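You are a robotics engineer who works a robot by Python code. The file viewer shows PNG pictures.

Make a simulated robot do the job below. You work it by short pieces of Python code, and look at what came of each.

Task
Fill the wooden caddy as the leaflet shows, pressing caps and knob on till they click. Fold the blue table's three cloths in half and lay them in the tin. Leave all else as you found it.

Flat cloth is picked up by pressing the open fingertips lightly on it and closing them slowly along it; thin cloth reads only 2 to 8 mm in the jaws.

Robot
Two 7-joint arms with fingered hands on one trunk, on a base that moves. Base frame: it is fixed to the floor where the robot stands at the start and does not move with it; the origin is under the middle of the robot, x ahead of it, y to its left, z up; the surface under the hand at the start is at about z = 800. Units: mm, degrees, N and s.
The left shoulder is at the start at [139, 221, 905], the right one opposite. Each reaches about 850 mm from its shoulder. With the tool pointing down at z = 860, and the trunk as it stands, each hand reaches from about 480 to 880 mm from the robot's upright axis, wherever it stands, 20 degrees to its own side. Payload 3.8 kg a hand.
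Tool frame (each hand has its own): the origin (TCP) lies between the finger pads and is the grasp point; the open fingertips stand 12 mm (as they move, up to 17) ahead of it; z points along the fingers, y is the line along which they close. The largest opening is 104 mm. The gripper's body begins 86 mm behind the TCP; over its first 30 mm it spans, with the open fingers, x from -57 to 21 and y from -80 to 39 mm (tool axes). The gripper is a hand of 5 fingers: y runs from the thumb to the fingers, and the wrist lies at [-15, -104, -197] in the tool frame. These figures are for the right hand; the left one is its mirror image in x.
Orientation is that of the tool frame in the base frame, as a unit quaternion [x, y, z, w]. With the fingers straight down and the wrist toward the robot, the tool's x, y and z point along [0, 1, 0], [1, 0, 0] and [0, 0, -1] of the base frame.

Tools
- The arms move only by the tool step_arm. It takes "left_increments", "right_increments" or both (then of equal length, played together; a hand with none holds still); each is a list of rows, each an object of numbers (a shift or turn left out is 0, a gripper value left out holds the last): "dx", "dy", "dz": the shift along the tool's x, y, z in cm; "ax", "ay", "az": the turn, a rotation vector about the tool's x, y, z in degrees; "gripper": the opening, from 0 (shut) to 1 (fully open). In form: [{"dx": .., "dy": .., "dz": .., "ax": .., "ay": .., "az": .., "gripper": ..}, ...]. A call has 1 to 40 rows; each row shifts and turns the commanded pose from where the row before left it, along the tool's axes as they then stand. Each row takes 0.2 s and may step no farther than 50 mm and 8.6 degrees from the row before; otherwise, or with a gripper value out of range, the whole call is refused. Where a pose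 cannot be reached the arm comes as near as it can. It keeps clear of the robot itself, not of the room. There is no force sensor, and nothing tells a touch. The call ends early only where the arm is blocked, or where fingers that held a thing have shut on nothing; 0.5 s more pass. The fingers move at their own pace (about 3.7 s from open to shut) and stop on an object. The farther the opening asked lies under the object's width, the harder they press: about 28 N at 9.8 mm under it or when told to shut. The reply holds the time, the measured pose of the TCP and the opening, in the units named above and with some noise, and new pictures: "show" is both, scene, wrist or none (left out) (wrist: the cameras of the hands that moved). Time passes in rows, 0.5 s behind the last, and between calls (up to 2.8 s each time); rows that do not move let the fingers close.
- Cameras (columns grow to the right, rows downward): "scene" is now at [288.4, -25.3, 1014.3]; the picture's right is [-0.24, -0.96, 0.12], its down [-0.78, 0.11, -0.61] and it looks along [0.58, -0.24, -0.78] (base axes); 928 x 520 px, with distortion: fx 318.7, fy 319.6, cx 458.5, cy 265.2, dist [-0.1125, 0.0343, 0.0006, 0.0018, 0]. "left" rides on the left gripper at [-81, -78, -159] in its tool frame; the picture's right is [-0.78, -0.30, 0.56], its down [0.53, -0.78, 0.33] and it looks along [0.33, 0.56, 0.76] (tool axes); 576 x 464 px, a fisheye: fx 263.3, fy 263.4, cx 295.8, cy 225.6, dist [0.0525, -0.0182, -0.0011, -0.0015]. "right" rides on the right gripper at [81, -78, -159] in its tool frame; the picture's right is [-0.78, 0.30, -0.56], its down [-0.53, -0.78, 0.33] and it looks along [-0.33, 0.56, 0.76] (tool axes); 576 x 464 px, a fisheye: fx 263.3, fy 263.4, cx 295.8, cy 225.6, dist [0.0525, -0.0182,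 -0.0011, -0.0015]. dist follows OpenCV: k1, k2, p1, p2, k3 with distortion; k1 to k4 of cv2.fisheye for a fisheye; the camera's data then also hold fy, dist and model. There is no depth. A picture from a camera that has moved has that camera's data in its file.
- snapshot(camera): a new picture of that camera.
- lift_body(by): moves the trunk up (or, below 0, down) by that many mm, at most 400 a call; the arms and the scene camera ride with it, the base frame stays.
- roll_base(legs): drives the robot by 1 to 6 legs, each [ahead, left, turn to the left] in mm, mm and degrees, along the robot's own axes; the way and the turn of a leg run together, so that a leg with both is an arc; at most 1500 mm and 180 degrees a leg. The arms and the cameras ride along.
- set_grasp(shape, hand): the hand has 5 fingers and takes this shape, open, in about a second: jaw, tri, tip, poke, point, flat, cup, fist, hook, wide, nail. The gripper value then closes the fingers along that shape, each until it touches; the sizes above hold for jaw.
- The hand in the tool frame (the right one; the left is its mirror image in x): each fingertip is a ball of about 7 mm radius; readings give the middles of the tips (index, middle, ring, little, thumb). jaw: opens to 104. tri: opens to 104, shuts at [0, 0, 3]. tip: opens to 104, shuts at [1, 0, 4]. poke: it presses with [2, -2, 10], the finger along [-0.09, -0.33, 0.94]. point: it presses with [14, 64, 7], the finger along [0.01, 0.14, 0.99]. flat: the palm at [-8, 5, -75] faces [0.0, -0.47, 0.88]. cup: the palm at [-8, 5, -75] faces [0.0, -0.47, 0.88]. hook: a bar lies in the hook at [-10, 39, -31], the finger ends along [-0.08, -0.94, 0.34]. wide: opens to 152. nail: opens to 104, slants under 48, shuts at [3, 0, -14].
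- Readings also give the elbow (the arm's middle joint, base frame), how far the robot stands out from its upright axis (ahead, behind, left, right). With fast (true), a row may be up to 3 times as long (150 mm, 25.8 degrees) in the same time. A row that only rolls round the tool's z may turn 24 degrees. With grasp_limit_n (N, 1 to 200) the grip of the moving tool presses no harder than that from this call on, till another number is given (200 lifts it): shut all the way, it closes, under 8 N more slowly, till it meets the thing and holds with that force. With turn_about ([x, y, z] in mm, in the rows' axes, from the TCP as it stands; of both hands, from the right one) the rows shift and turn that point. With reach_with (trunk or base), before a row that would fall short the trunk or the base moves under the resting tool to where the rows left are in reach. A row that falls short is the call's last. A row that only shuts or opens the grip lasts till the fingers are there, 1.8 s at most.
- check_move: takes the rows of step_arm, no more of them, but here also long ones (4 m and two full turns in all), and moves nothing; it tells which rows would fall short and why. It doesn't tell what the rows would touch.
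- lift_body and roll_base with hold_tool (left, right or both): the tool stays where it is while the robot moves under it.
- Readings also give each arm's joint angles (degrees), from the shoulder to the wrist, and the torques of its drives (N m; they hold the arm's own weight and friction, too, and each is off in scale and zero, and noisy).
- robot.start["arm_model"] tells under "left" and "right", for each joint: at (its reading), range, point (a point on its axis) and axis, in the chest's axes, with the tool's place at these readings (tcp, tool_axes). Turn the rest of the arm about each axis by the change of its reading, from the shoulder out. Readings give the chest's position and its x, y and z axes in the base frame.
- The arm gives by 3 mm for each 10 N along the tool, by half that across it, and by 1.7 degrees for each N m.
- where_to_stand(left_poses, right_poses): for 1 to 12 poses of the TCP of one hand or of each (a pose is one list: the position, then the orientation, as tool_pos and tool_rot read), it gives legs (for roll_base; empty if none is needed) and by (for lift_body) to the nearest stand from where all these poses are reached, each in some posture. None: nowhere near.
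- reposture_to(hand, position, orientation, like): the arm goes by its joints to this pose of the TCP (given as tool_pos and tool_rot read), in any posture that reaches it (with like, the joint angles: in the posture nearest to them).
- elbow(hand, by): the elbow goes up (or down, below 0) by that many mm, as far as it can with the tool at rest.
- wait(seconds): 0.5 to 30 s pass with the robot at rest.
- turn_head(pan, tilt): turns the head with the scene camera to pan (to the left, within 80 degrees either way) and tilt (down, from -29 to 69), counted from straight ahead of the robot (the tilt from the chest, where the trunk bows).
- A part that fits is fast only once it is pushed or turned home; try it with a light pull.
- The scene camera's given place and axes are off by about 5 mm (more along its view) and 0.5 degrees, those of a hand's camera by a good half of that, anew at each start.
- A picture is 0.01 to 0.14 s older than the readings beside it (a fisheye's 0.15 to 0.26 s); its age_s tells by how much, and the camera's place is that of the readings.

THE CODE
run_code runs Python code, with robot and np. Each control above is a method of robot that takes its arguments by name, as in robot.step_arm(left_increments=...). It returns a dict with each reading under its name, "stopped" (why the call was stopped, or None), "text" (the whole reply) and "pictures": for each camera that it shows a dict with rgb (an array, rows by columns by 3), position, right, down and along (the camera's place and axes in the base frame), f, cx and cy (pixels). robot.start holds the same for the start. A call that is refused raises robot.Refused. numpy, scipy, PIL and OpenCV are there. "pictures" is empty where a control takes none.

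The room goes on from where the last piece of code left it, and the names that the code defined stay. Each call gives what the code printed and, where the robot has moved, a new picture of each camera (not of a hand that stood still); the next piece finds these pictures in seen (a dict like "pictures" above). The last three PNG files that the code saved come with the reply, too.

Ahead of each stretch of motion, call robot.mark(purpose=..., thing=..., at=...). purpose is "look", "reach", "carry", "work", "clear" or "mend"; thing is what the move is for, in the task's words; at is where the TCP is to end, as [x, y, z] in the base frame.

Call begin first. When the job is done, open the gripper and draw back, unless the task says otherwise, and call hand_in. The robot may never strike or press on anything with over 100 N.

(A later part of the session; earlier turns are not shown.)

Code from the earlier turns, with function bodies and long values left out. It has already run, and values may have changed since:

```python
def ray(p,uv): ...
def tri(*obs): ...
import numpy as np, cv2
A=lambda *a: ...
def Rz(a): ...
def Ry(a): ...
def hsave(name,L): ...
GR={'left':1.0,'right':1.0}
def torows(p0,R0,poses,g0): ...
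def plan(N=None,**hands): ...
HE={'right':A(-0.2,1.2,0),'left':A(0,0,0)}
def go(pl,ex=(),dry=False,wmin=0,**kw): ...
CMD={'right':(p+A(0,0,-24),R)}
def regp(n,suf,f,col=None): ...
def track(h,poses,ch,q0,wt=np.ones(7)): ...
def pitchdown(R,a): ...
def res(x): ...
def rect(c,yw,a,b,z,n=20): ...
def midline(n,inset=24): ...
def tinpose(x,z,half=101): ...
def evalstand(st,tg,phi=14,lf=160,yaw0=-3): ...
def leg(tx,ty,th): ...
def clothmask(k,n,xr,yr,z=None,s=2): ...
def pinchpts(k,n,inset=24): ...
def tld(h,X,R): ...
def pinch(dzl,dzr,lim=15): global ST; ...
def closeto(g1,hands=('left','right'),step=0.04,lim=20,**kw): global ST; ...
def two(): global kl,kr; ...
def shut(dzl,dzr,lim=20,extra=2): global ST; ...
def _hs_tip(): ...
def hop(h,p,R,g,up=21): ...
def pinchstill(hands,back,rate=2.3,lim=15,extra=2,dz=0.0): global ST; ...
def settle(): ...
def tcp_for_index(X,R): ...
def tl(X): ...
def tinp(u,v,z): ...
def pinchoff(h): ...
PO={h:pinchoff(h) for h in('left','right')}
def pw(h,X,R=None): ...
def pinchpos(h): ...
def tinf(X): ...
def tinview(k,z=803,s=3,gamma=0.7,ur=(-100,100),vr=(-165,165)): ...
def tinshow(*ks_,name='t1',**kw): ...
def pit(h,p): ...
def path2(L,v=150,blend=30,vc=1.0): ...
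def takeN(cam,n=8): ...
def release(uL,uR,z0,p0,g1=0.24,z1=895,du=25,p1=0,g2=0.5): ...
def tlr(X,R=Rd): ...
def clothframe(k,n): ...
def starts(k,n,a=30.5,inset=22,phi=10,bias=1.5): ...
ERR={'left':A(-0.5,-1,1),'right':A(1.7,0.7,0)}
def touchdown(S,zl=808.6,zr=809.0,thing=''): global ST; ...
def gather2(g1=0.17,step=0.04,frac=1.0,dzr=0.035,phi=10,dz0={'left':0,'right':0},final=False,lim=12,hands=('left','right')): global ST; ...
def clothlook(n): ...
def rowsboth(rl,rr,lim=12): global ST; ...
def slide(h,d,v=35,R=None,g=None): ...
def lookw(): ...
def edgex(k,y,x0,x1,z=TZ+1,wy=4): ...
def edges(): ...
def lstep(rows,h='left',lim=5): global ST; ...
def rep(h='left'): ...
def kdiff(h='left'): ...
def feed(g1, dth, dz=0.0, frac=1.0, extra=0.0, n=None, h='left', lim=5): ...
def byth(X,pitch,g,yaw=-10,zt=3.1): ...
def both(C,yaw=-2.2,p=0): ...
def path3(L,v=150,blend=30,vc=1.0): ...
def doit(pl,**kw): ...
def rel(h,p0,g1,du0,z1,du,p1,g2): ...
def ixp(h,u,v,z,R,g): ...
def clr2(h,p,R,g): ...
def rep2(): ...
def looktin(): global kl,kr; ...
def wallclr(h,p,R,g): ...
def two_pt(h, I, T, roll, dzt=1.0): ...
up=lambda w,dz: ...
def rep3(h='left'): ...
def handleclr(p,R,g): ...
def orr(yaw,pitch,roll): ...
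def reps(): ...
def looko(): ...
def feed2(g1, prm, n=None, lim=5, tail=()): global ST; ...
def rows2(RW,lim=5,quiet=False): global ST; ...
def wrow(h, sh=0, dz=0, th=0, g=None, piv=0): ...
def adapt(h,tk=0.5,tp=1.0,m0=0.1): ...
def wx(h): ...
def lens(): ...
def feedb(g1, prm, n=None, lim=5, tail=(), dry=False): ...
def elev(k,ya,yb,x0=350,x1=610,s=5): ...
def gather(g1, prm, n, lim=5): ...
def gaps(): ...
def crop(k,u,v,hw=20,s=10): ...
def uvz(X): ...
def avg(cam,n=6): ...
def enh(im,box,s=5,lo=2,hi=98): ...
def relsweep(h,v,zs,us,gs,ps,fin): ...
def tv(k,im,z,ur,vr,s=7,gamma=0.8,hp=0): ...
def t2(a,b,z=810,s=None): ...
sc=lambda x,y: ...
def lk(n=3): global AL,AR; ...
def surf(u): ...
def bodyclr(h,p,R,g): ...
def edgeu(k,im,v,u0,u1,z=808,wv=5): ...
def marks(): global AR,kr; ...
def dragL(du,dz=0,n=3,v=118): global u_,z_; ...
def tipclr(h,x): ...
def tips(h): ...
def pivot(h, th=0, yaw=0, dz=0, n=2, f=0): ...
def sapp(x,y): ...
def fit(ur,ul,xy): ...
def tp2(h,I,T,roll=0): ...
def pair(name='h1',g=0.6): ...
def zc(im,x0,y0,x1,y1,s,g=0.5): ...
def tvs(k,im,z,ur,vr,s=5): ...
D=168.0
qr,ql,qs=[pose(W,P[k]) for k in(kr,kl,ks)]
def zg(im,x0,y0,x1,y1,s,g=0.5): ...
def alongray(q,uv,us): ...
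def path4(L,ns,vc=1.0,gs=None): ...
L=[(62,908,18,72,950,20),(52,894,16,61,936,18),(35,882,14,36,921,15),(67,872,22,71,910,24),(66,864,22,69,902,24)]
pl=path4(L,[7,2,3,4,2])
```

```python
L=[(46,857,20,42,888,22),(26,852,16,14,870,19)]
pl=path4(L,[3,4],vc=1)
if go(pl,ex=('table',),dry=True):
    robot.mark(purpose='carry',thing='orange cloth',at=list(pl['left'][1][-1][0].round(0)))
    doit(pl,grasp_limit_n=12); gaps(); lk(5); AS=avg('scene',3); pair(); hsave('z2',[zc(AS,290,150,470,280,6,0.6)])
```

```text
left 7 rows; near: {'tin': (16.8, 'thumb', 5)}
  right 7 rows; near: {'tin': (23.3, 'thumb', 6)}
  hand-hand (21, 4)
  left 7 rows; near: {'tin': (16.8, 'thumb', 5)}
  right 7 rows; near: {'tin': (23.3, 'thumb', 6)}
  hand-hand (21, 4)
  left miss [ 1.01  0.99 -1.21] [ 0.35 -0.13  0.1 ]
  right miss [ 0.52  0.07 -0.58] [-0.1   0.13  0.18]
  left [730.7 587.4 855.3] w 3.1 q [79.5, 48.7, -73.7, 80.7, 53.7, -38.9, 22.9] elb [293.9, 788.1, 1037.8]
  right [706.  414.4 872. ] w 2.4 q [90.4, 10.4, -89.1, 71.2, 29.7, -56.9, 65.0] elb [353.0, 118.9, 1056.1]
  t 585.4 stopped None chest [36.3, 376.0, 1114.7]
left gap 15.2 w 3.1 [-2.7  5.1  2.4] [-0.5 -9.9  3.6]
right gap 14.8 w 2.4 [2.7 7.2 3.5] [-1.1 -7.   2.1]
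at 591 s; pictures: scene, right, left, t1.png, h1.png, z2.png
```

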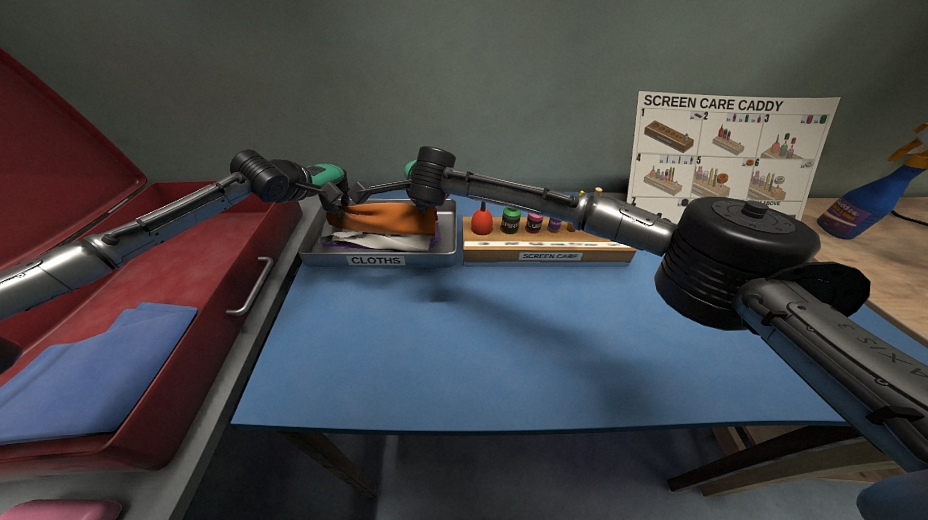

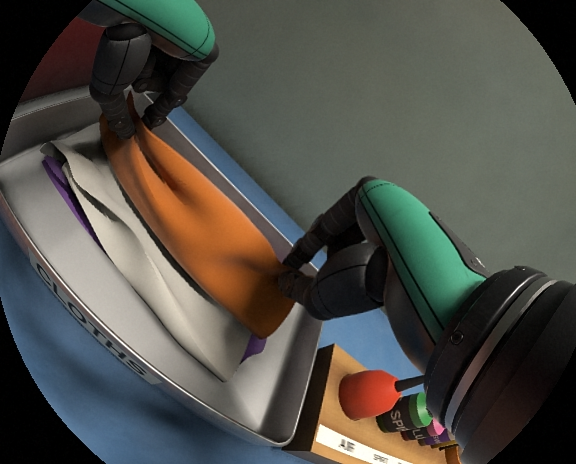

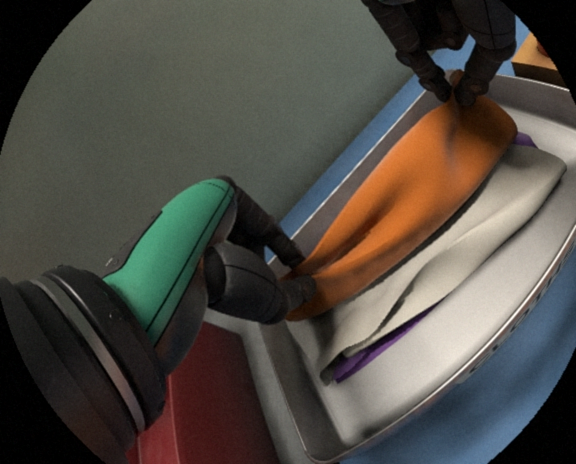

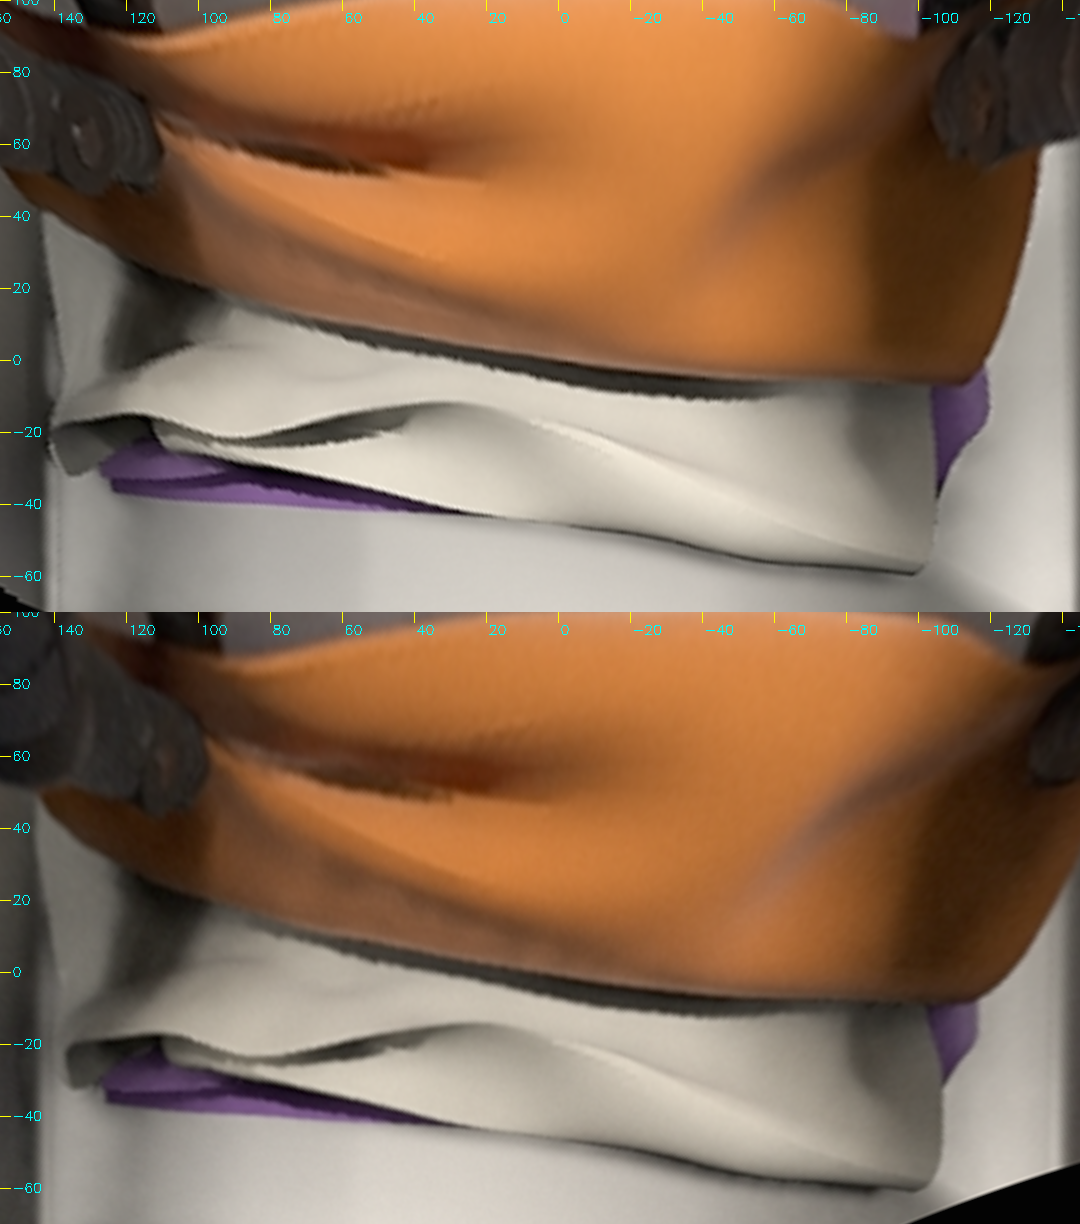

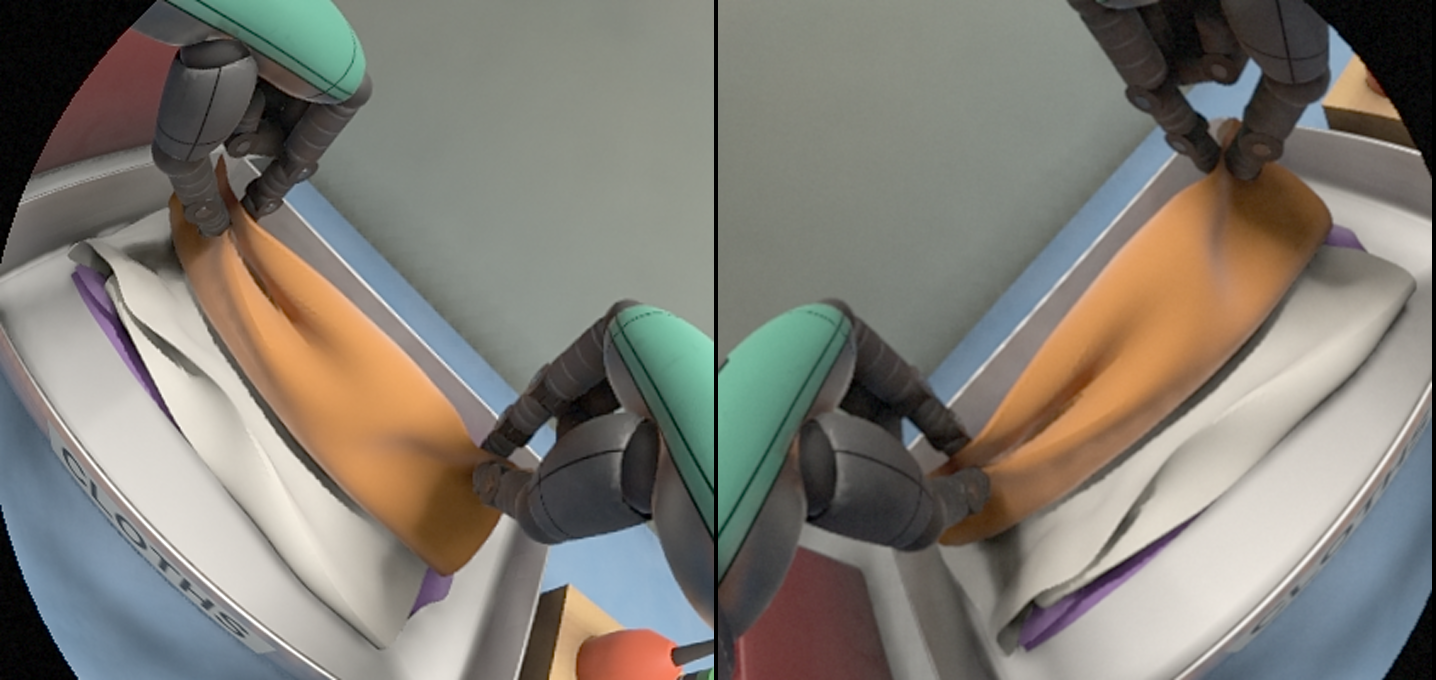

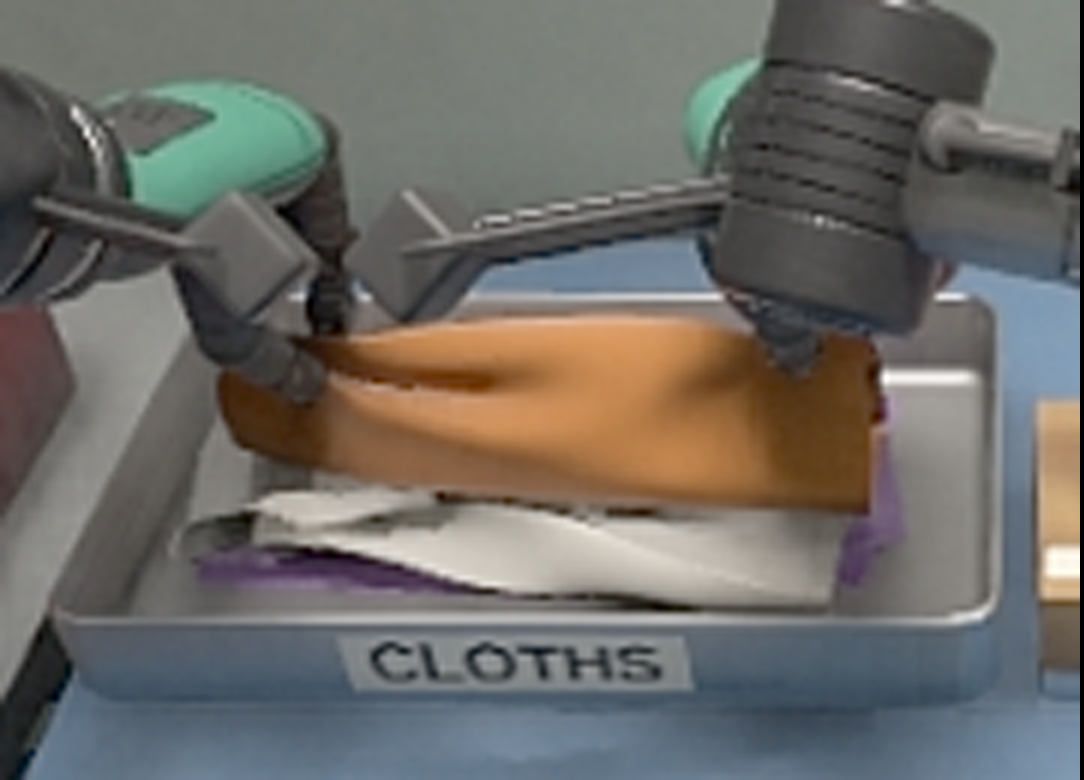

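```python
print(tips('left'))
wl=[tp2('left',(44,80,56),(-16,96,50)),tp2('left',(36,96,100),(-28,110,96))]
pl=plan(left=dict(wps=wl,v=[9,70],blend=[1],start=CMD['left'])); print([round(g,2) for p,R,g in pl['left'][1]])
if go(pl,ex=('table',),dry=True):
    robot.mark(purpose='clear',thing='orange cloth',at=list(wl[-1][0].round(0)))
    doit(pl); gaps(); lk(5); AS=avg('scene',3); pair(); hsave('z2',[zc(AS,290,150,470,280,6,0.6)])
```

```text
[array([33.4 , 82.1 , 53.94]), array([20.6 , 88.6 , 49.04])]
[0.01, 0.04, 0.1, 0.16, 0.22, 0.27, 0.33, 0.39, 0.45, 0.46, 0.47, 0.48, 0.49, 0.49]
  left 14 rows; near: {'tin': (17.2, 'thumb', 0)}
  hand-hand (21, 0)
  left 14 rows; near: {'tin': (17.2, 'thumb', 0)}
  hand-hand (21, 0)
  left miss [ 0.37  1.08 -1.7 ] [-0.07  0.13 -0.26]
  left [707.7 606.2 900.1] w 49.3 q [86.9, 49.4, -72.6, 79.1, 67.6, -55.3, 18.8] elb [299.2, 791.1, 1065.9]
  t 597.1 stopped None chest [36.2, 376.2, 1115.2]
left gap 65.8 w 49.3 [-0.4 32.   5.1] [  0.2 -33.8   3. ]
right gap 14.8 w 2.4 [2.7 7.2 3.5] [-1.1 -7.   2.1]
at 603 s; pictures: scene, left, t1.png, h1.png, z2.png
```

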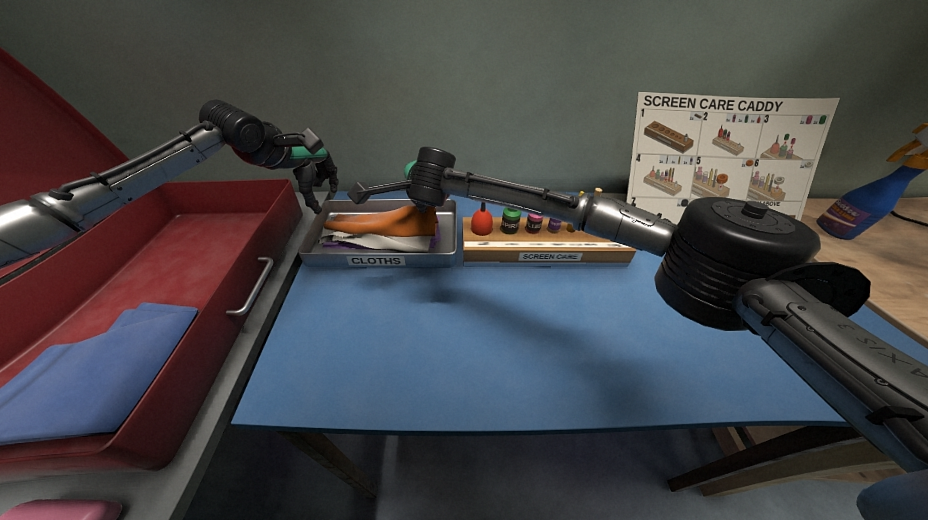

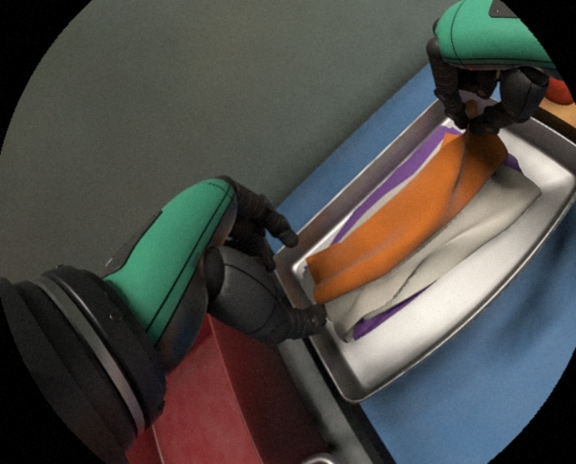

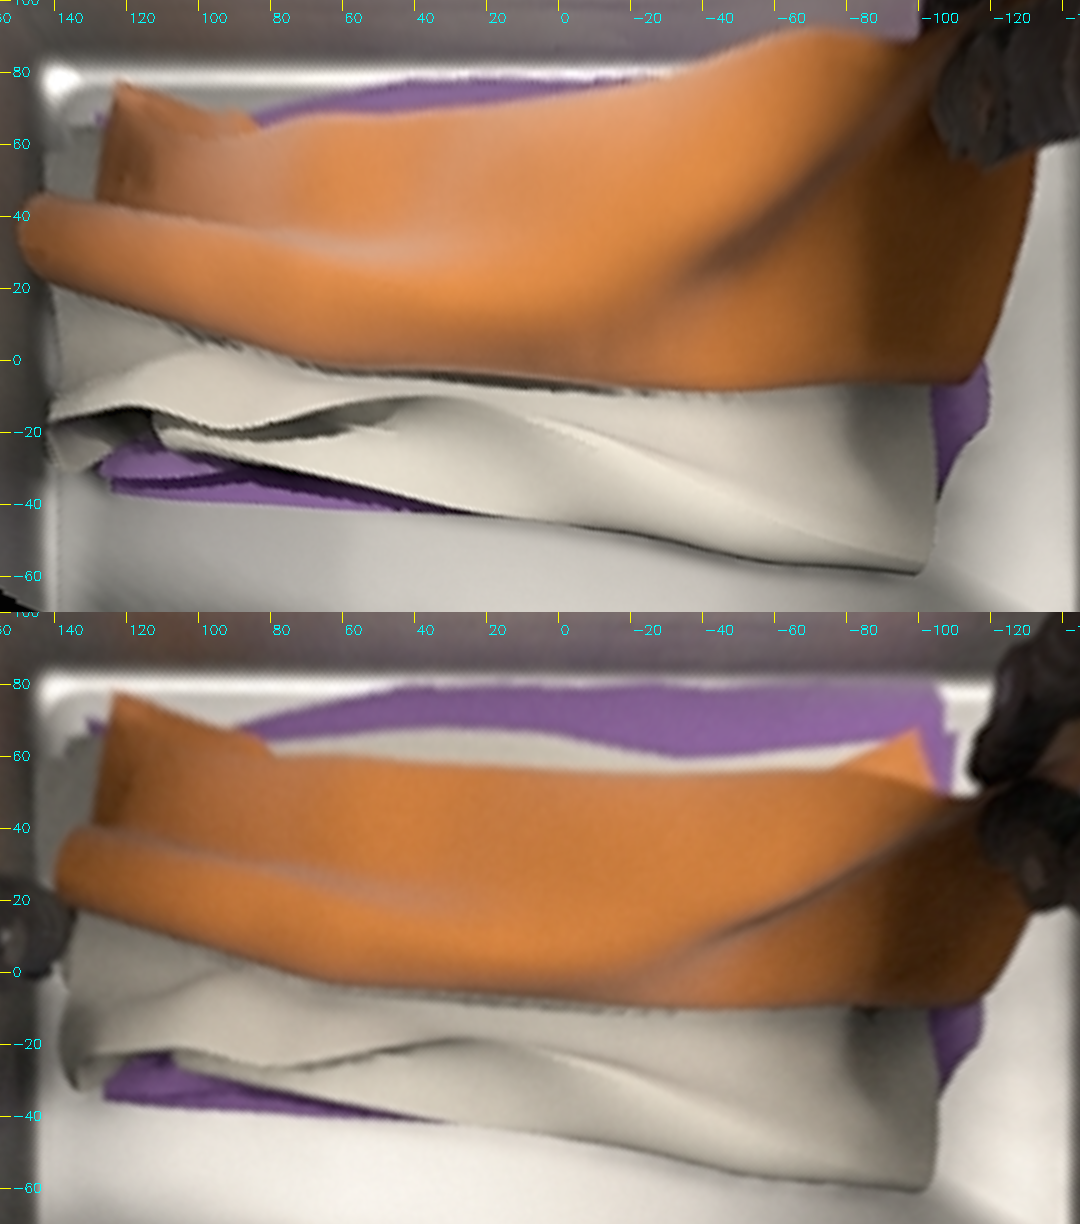

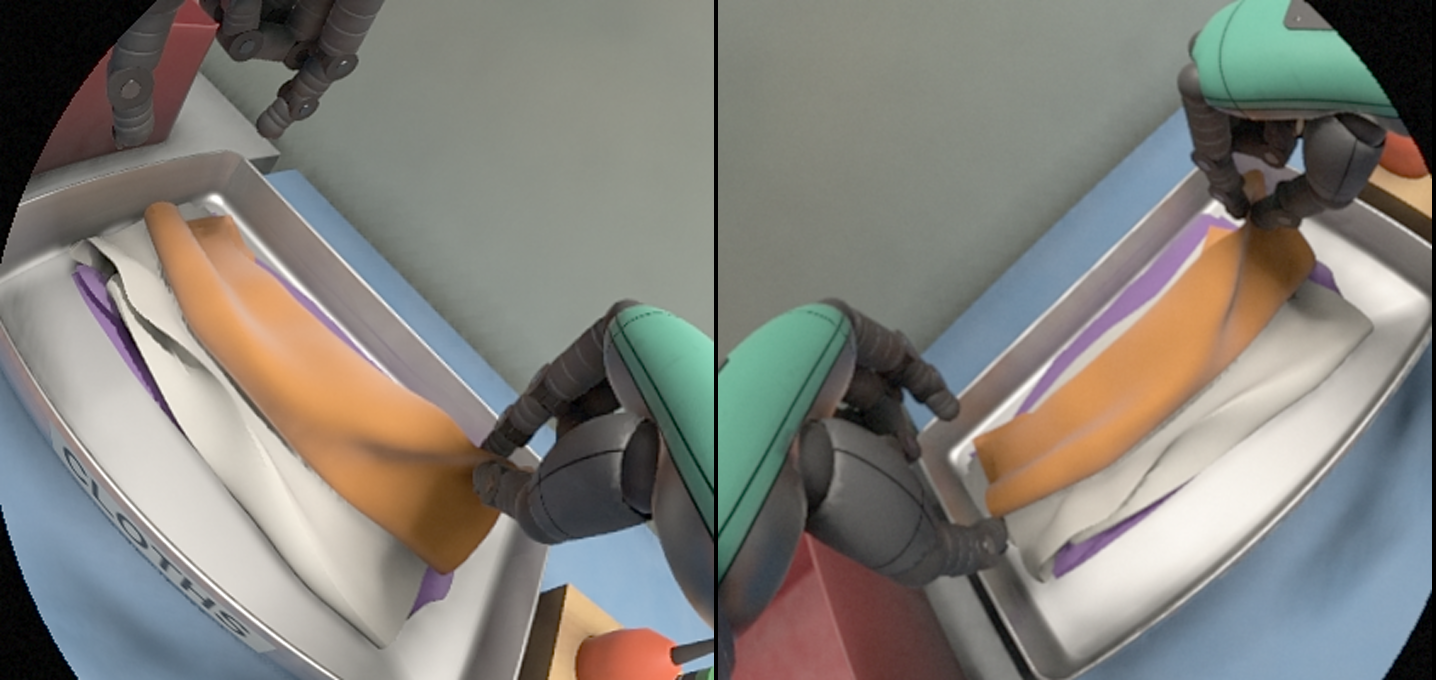

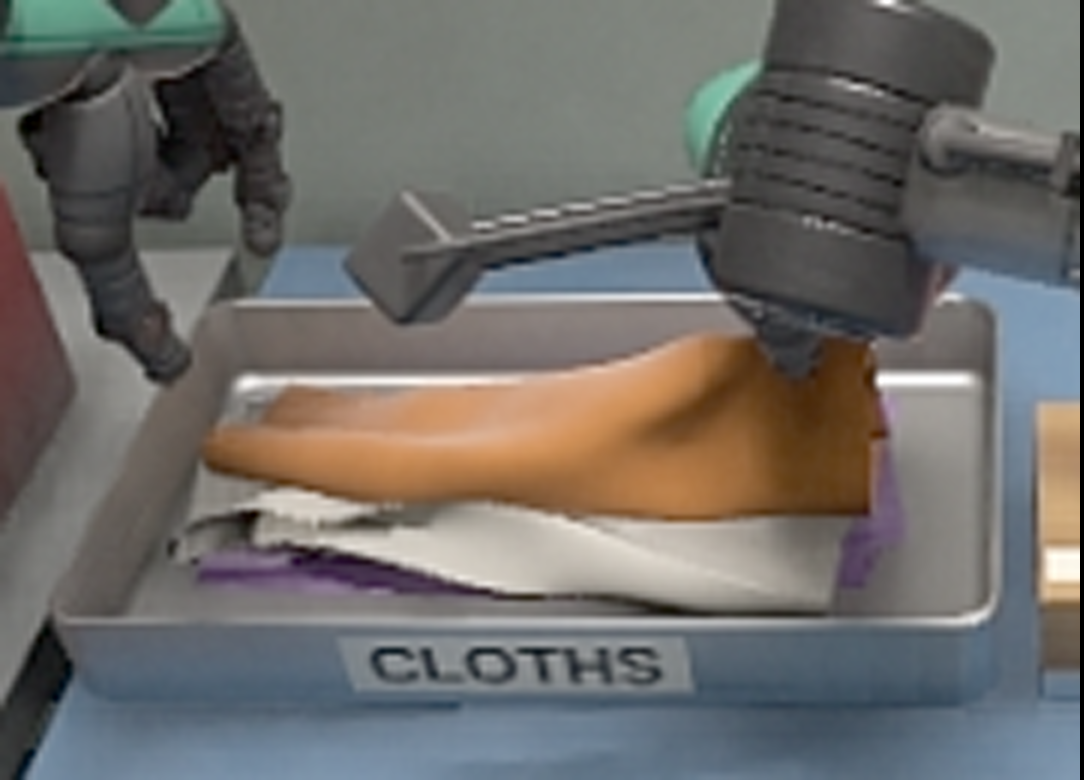

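```python
AR,AL,AS=avg('right',10),avg('left',10),avg('scene',6)
def lc(im,x0,y0,x1,y1,s,p=2.0):
    c=cv2.resize(np.clip(im[y0:y1,x0:x1],1,255).astype(np.float32),None,fx=s,fy=s,interpolation=cv2.INTER_CUBIC); c=np.clip(c,1,255); g=c.mean(2); b=cv2.GaussianBlur(g,(0,0),s*5)
    return np.clip(c*((g/b)**p)[...,None]*(140/b[...,None])**0.6,0,255).astype(np.uint8)
hsave('z1',[lc(AR,75,105,185,195,7),lc(AL,290,220,380,310,7)]); hsave('z2',[lc(AS,315,200,385,240,14),lc(AL,410,110,480,170,8)])
```

```text
at 610 s; pictures: z1.png, z2.png
```

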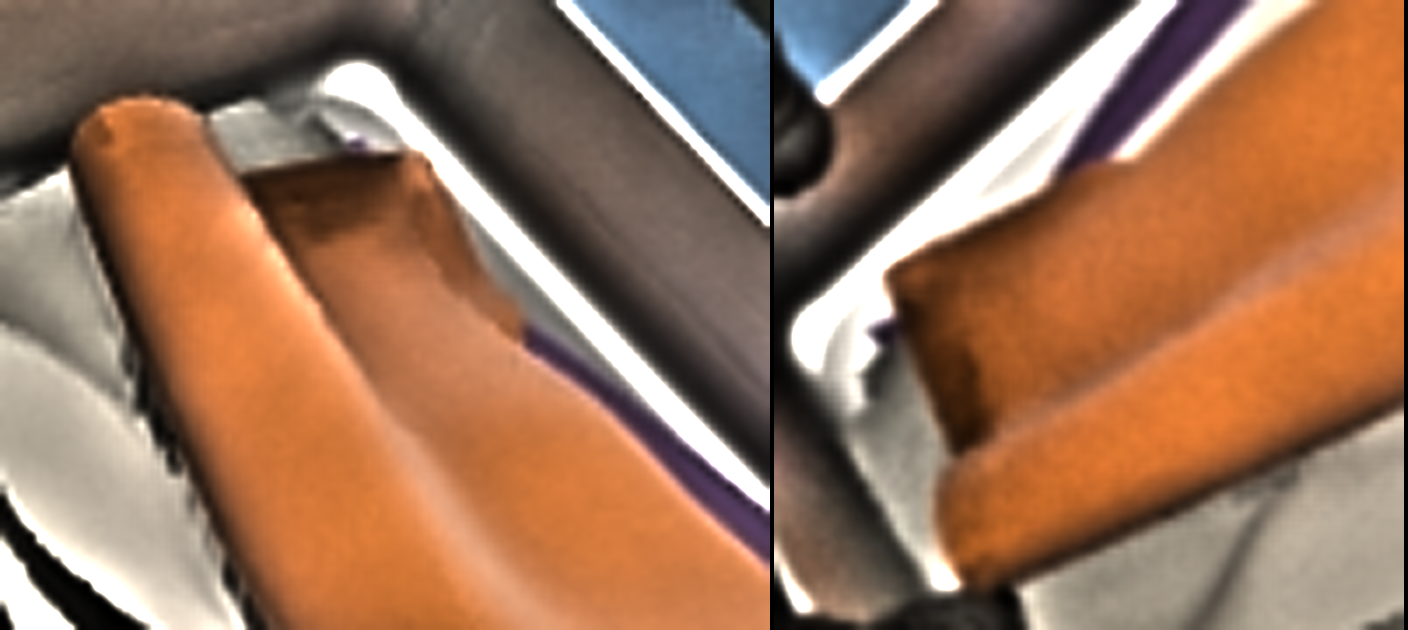

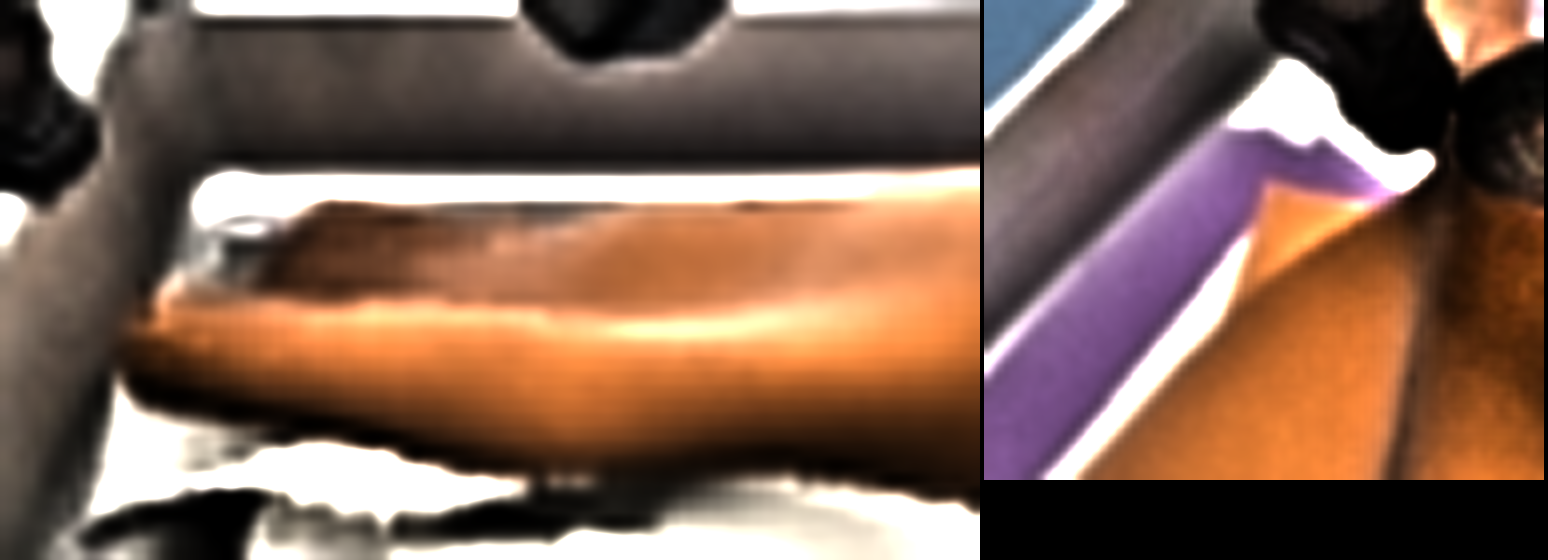

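```python
RS3=orr(-22,-5,0); gS=0.06
wl=[ixp('left',u,v,z,RS3,gS) for u,v,z in((52,76,50),(52,74,22.5),(28,74,23.5),(12,74,30),(-4,74,36.5),(-24,74,39))]
Rr=pit('right',9)
def ptr(u,z,p): return (pw('right',tinp(u,-84,z),pit('right',p)),pit('right',p),0.0)
p1=plan(left=dict(wps=wl[:2],v=[55,45],blend=[6],start=CMD['left'])); print(go(p1,ex=('table',),dry=True),[round(g,2) for p,R,g in p1['left'][1]],wallclr('left',*wl[1]))
GR0=GR['left']; GR['left']=gS
a=plan(N=14,left=dict(wps=wl[2:],v=32,blend=[3,3,3],start=wl[1][:2])); GR['left']=GR0
b=plan(N=14,right=dict(wps=[ptr(-2,853,15),ptr(-18,837,9)],v=18,blend=[5],start=CMD['right']))
n1=len(p1['left'][0]); psl=p1['left'][1]+a['left'][1]; psr=[(*CMD['right'],0.0)]*n1+b['right'][1]
pl={'left':(torows(*CMD['left'],psl,GR['left']),psl),'right':(torows(*CMD['right'],psr,GR['right']),psr)}
print(go(pl,ex=('table',),dry=True),wallclr('right',*psr[-1]),wallclr('left',*psl[-1]))
```

```text
left 13 rows; near: {'tin': (8.4, 'middle', 12)}
  hand-hand (59, 2)
True [0.48, 0.44, 0.39, 0.33, 0.27, 0.21, 0.15, 0.1, 0.06, 0.06, 0.06, 0.06, 0.06] {'back': (17.2, 'middle')}
  left 27 rows; near: {'tin': (8.4, 'middle', 12)}
  right 27 rows; near: {'tin': (16.4, 'thumb', 24)}
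  hand-hand (23, 26)
True {} {}
at 614 s; pictures: scene
```

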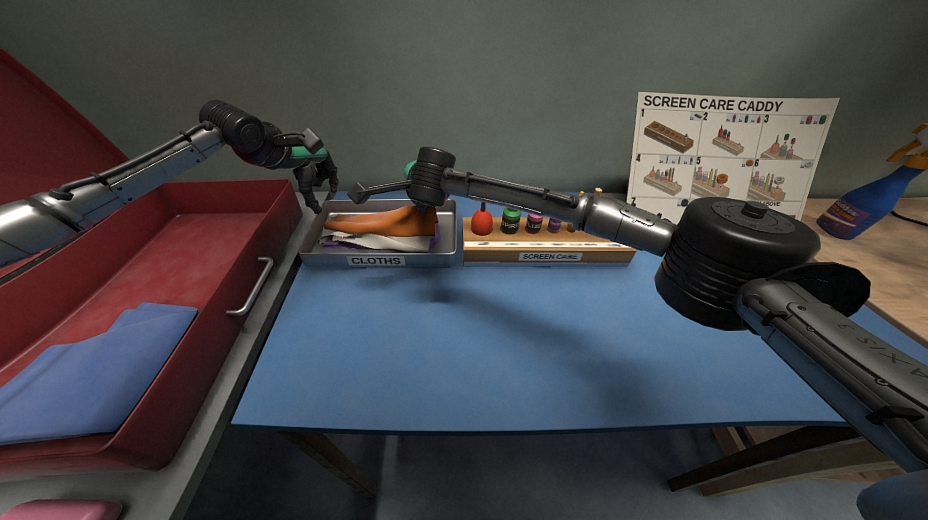

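```python
robot.mark(purpose='work',thing='orange cloth',at=list(psl[-1][0].round(0)))
doit(pl); gaps(); print(tips('left')); lk(5); AS=avg('scene',3); pair(); hsave('z2',[zc(AS,290,150,470,280,6,0.6)])
```

```text
left 27 rows; near: {'tin': (8.4, 'middle', 12)}
  right 27 rows; near: {'tin': (16.4, 'thumb', 24)}
  hand-hand (23, 26)
  left miss [ 1.14  1.51 -2.01] [-0.08 -0.12  0.14]
  right miss [ 0.16 -0.34 -1.03] [-0.25 -0.1   0.08]
  left [670.4 582.4 842.2] w 4.9 q [83.8, 47.3, -74.6, 79.6, 71.5, -59.0, 12.8] elb [303.0, 783.0, 1051.1]
  right [674.1 413.5 839.2] w 2.4 q [89.3, 11.0, -88.8, 72.2, 39.3, -60.0, 61.1] elb [351.9, 116.1, 1050.2]
  t 620.0 stopped None chest [36.4, 376.3, 1114.2]
left gap 21.1 w 4.9 [-1.   9.9  4.8] [  0.1 -11.1   2.8]
right gap 14.8 w 2.4 [2.7 7.2 3.5] [-1.1 -7.   2.1]
[array([-23.7 ,  74.8 ,  36.34]), array([-42.9 ,  82.8 ,  40.14])]
at 620 s; pictures: scene, right, left, t1.png, h1.png, z2.png
```

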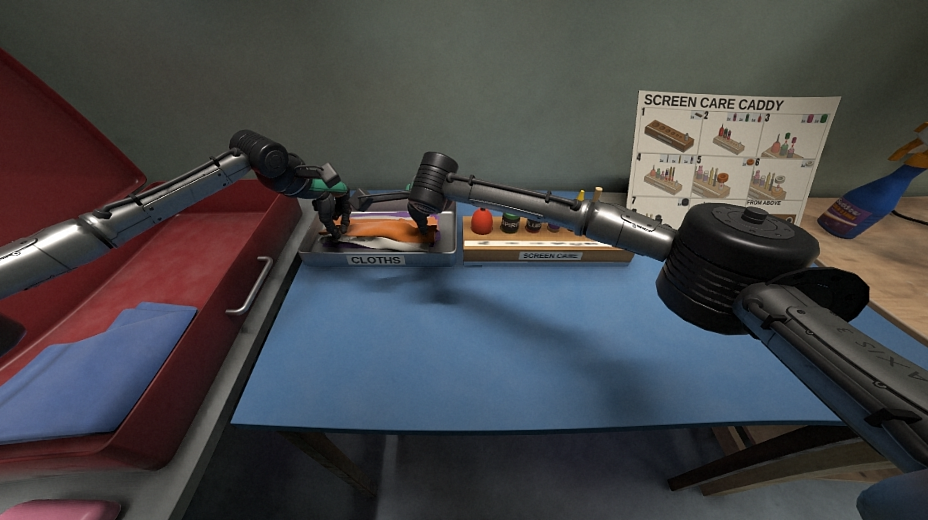

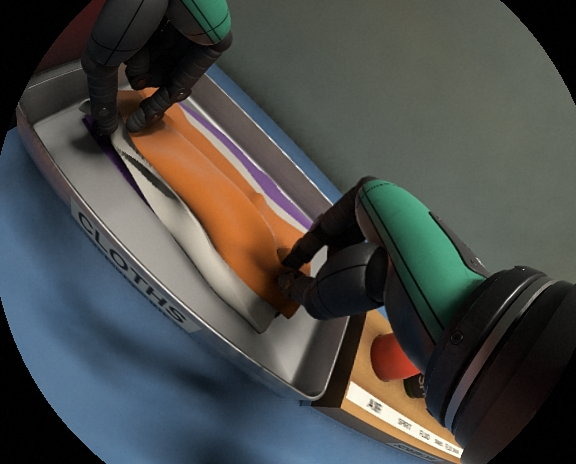

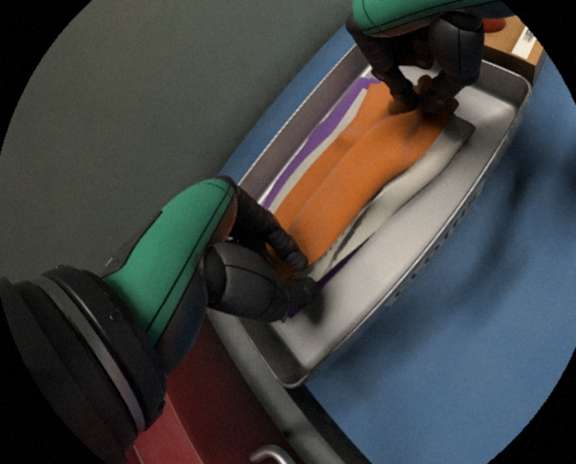

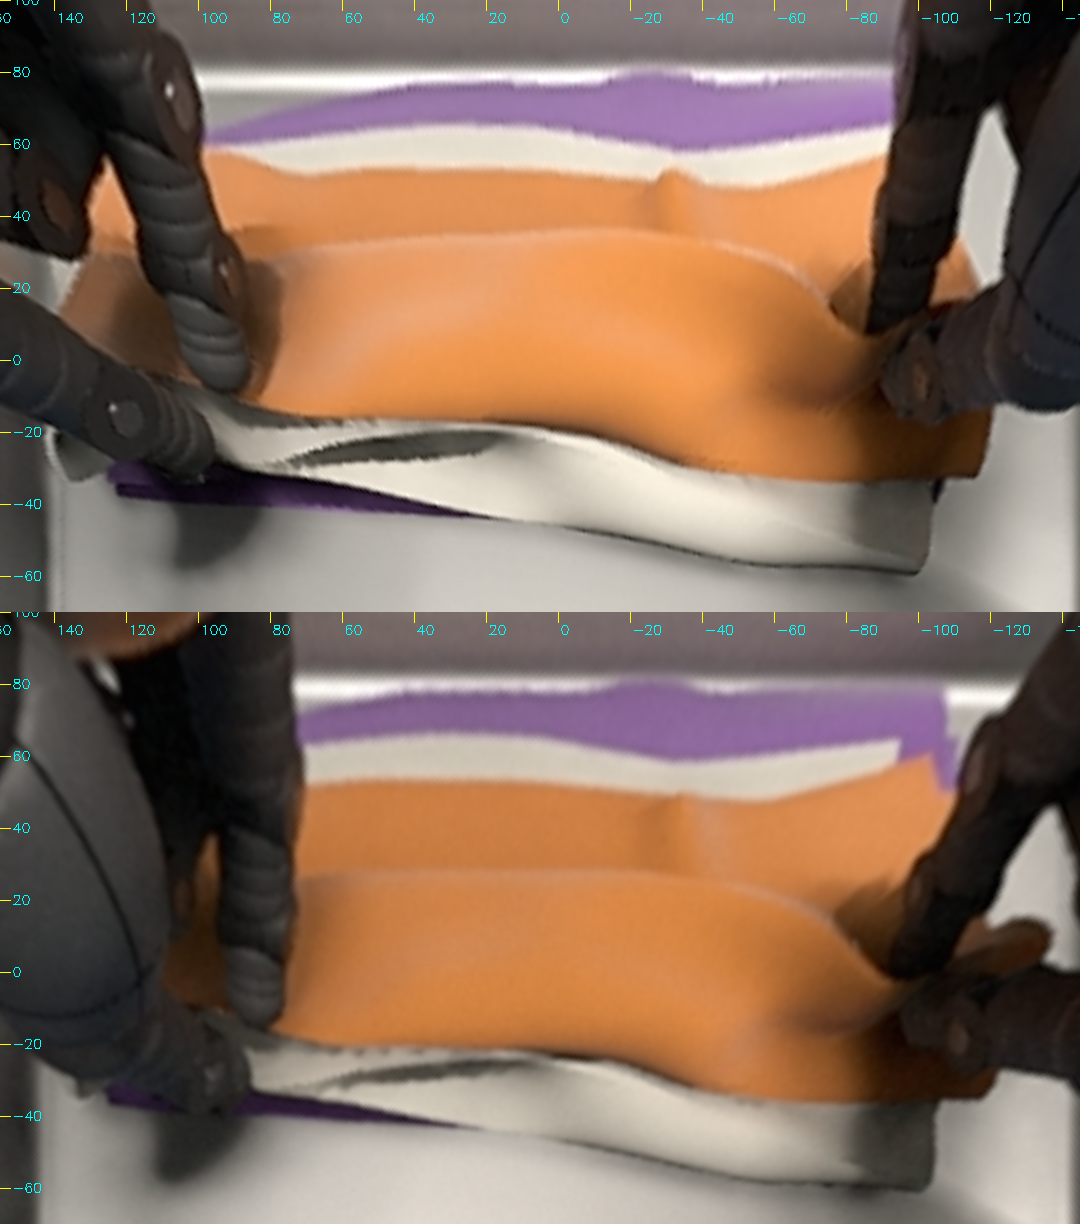

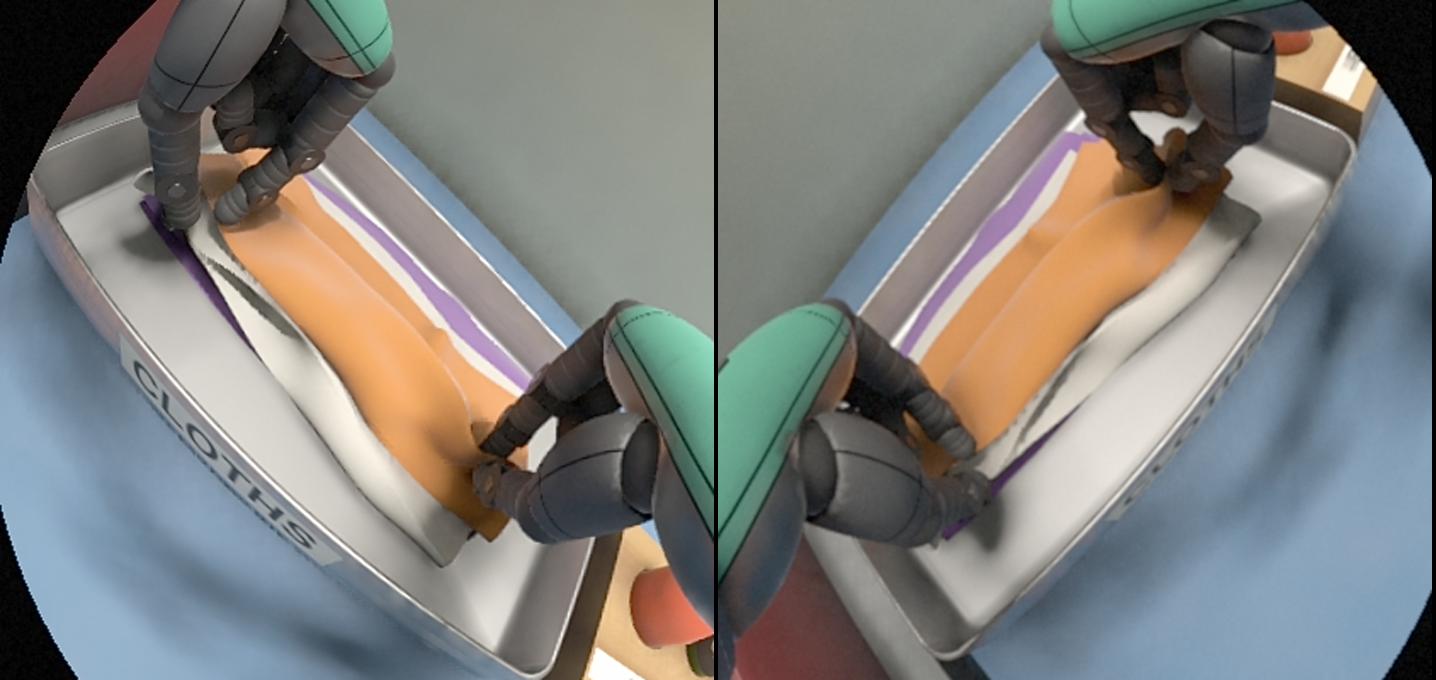

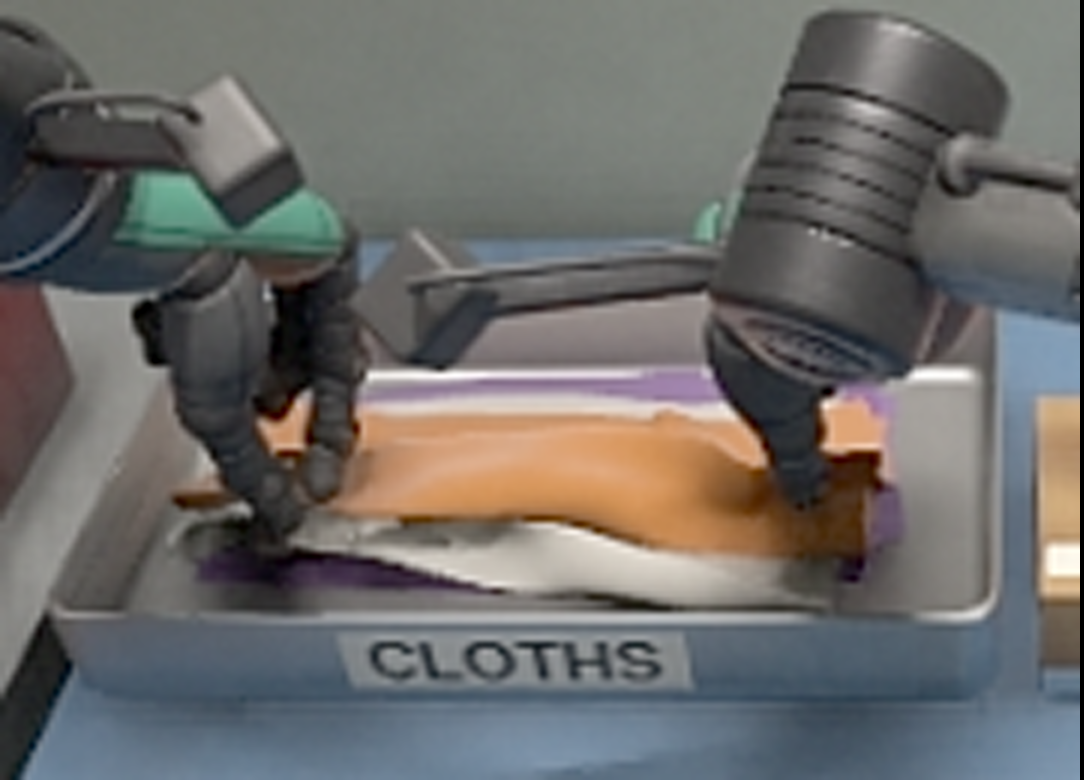

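```python
import inspect
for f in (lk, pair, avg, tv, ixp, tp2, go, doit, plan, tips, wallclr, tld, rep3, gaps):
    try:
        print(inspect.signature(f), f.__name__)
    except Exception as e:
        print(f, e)
lk(4)
print(rep3())
```

```text
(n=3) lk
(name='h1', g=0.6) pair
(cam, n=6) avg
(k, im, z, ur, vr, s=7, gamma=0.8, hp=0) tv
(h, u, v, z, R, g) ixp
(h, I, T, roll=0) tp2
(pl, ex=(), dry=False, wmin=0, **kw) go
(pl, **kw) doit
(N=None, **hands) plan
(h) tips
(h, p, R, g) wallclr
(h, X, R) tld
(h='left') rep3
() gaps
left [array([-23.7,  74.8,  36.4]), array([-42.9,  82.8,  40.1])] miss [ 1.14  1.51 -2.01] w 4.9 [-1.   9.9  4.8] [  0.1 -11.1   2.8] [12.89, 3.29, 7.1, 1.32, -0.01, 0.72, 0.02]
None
at 620 s; pictures: t1.png
```

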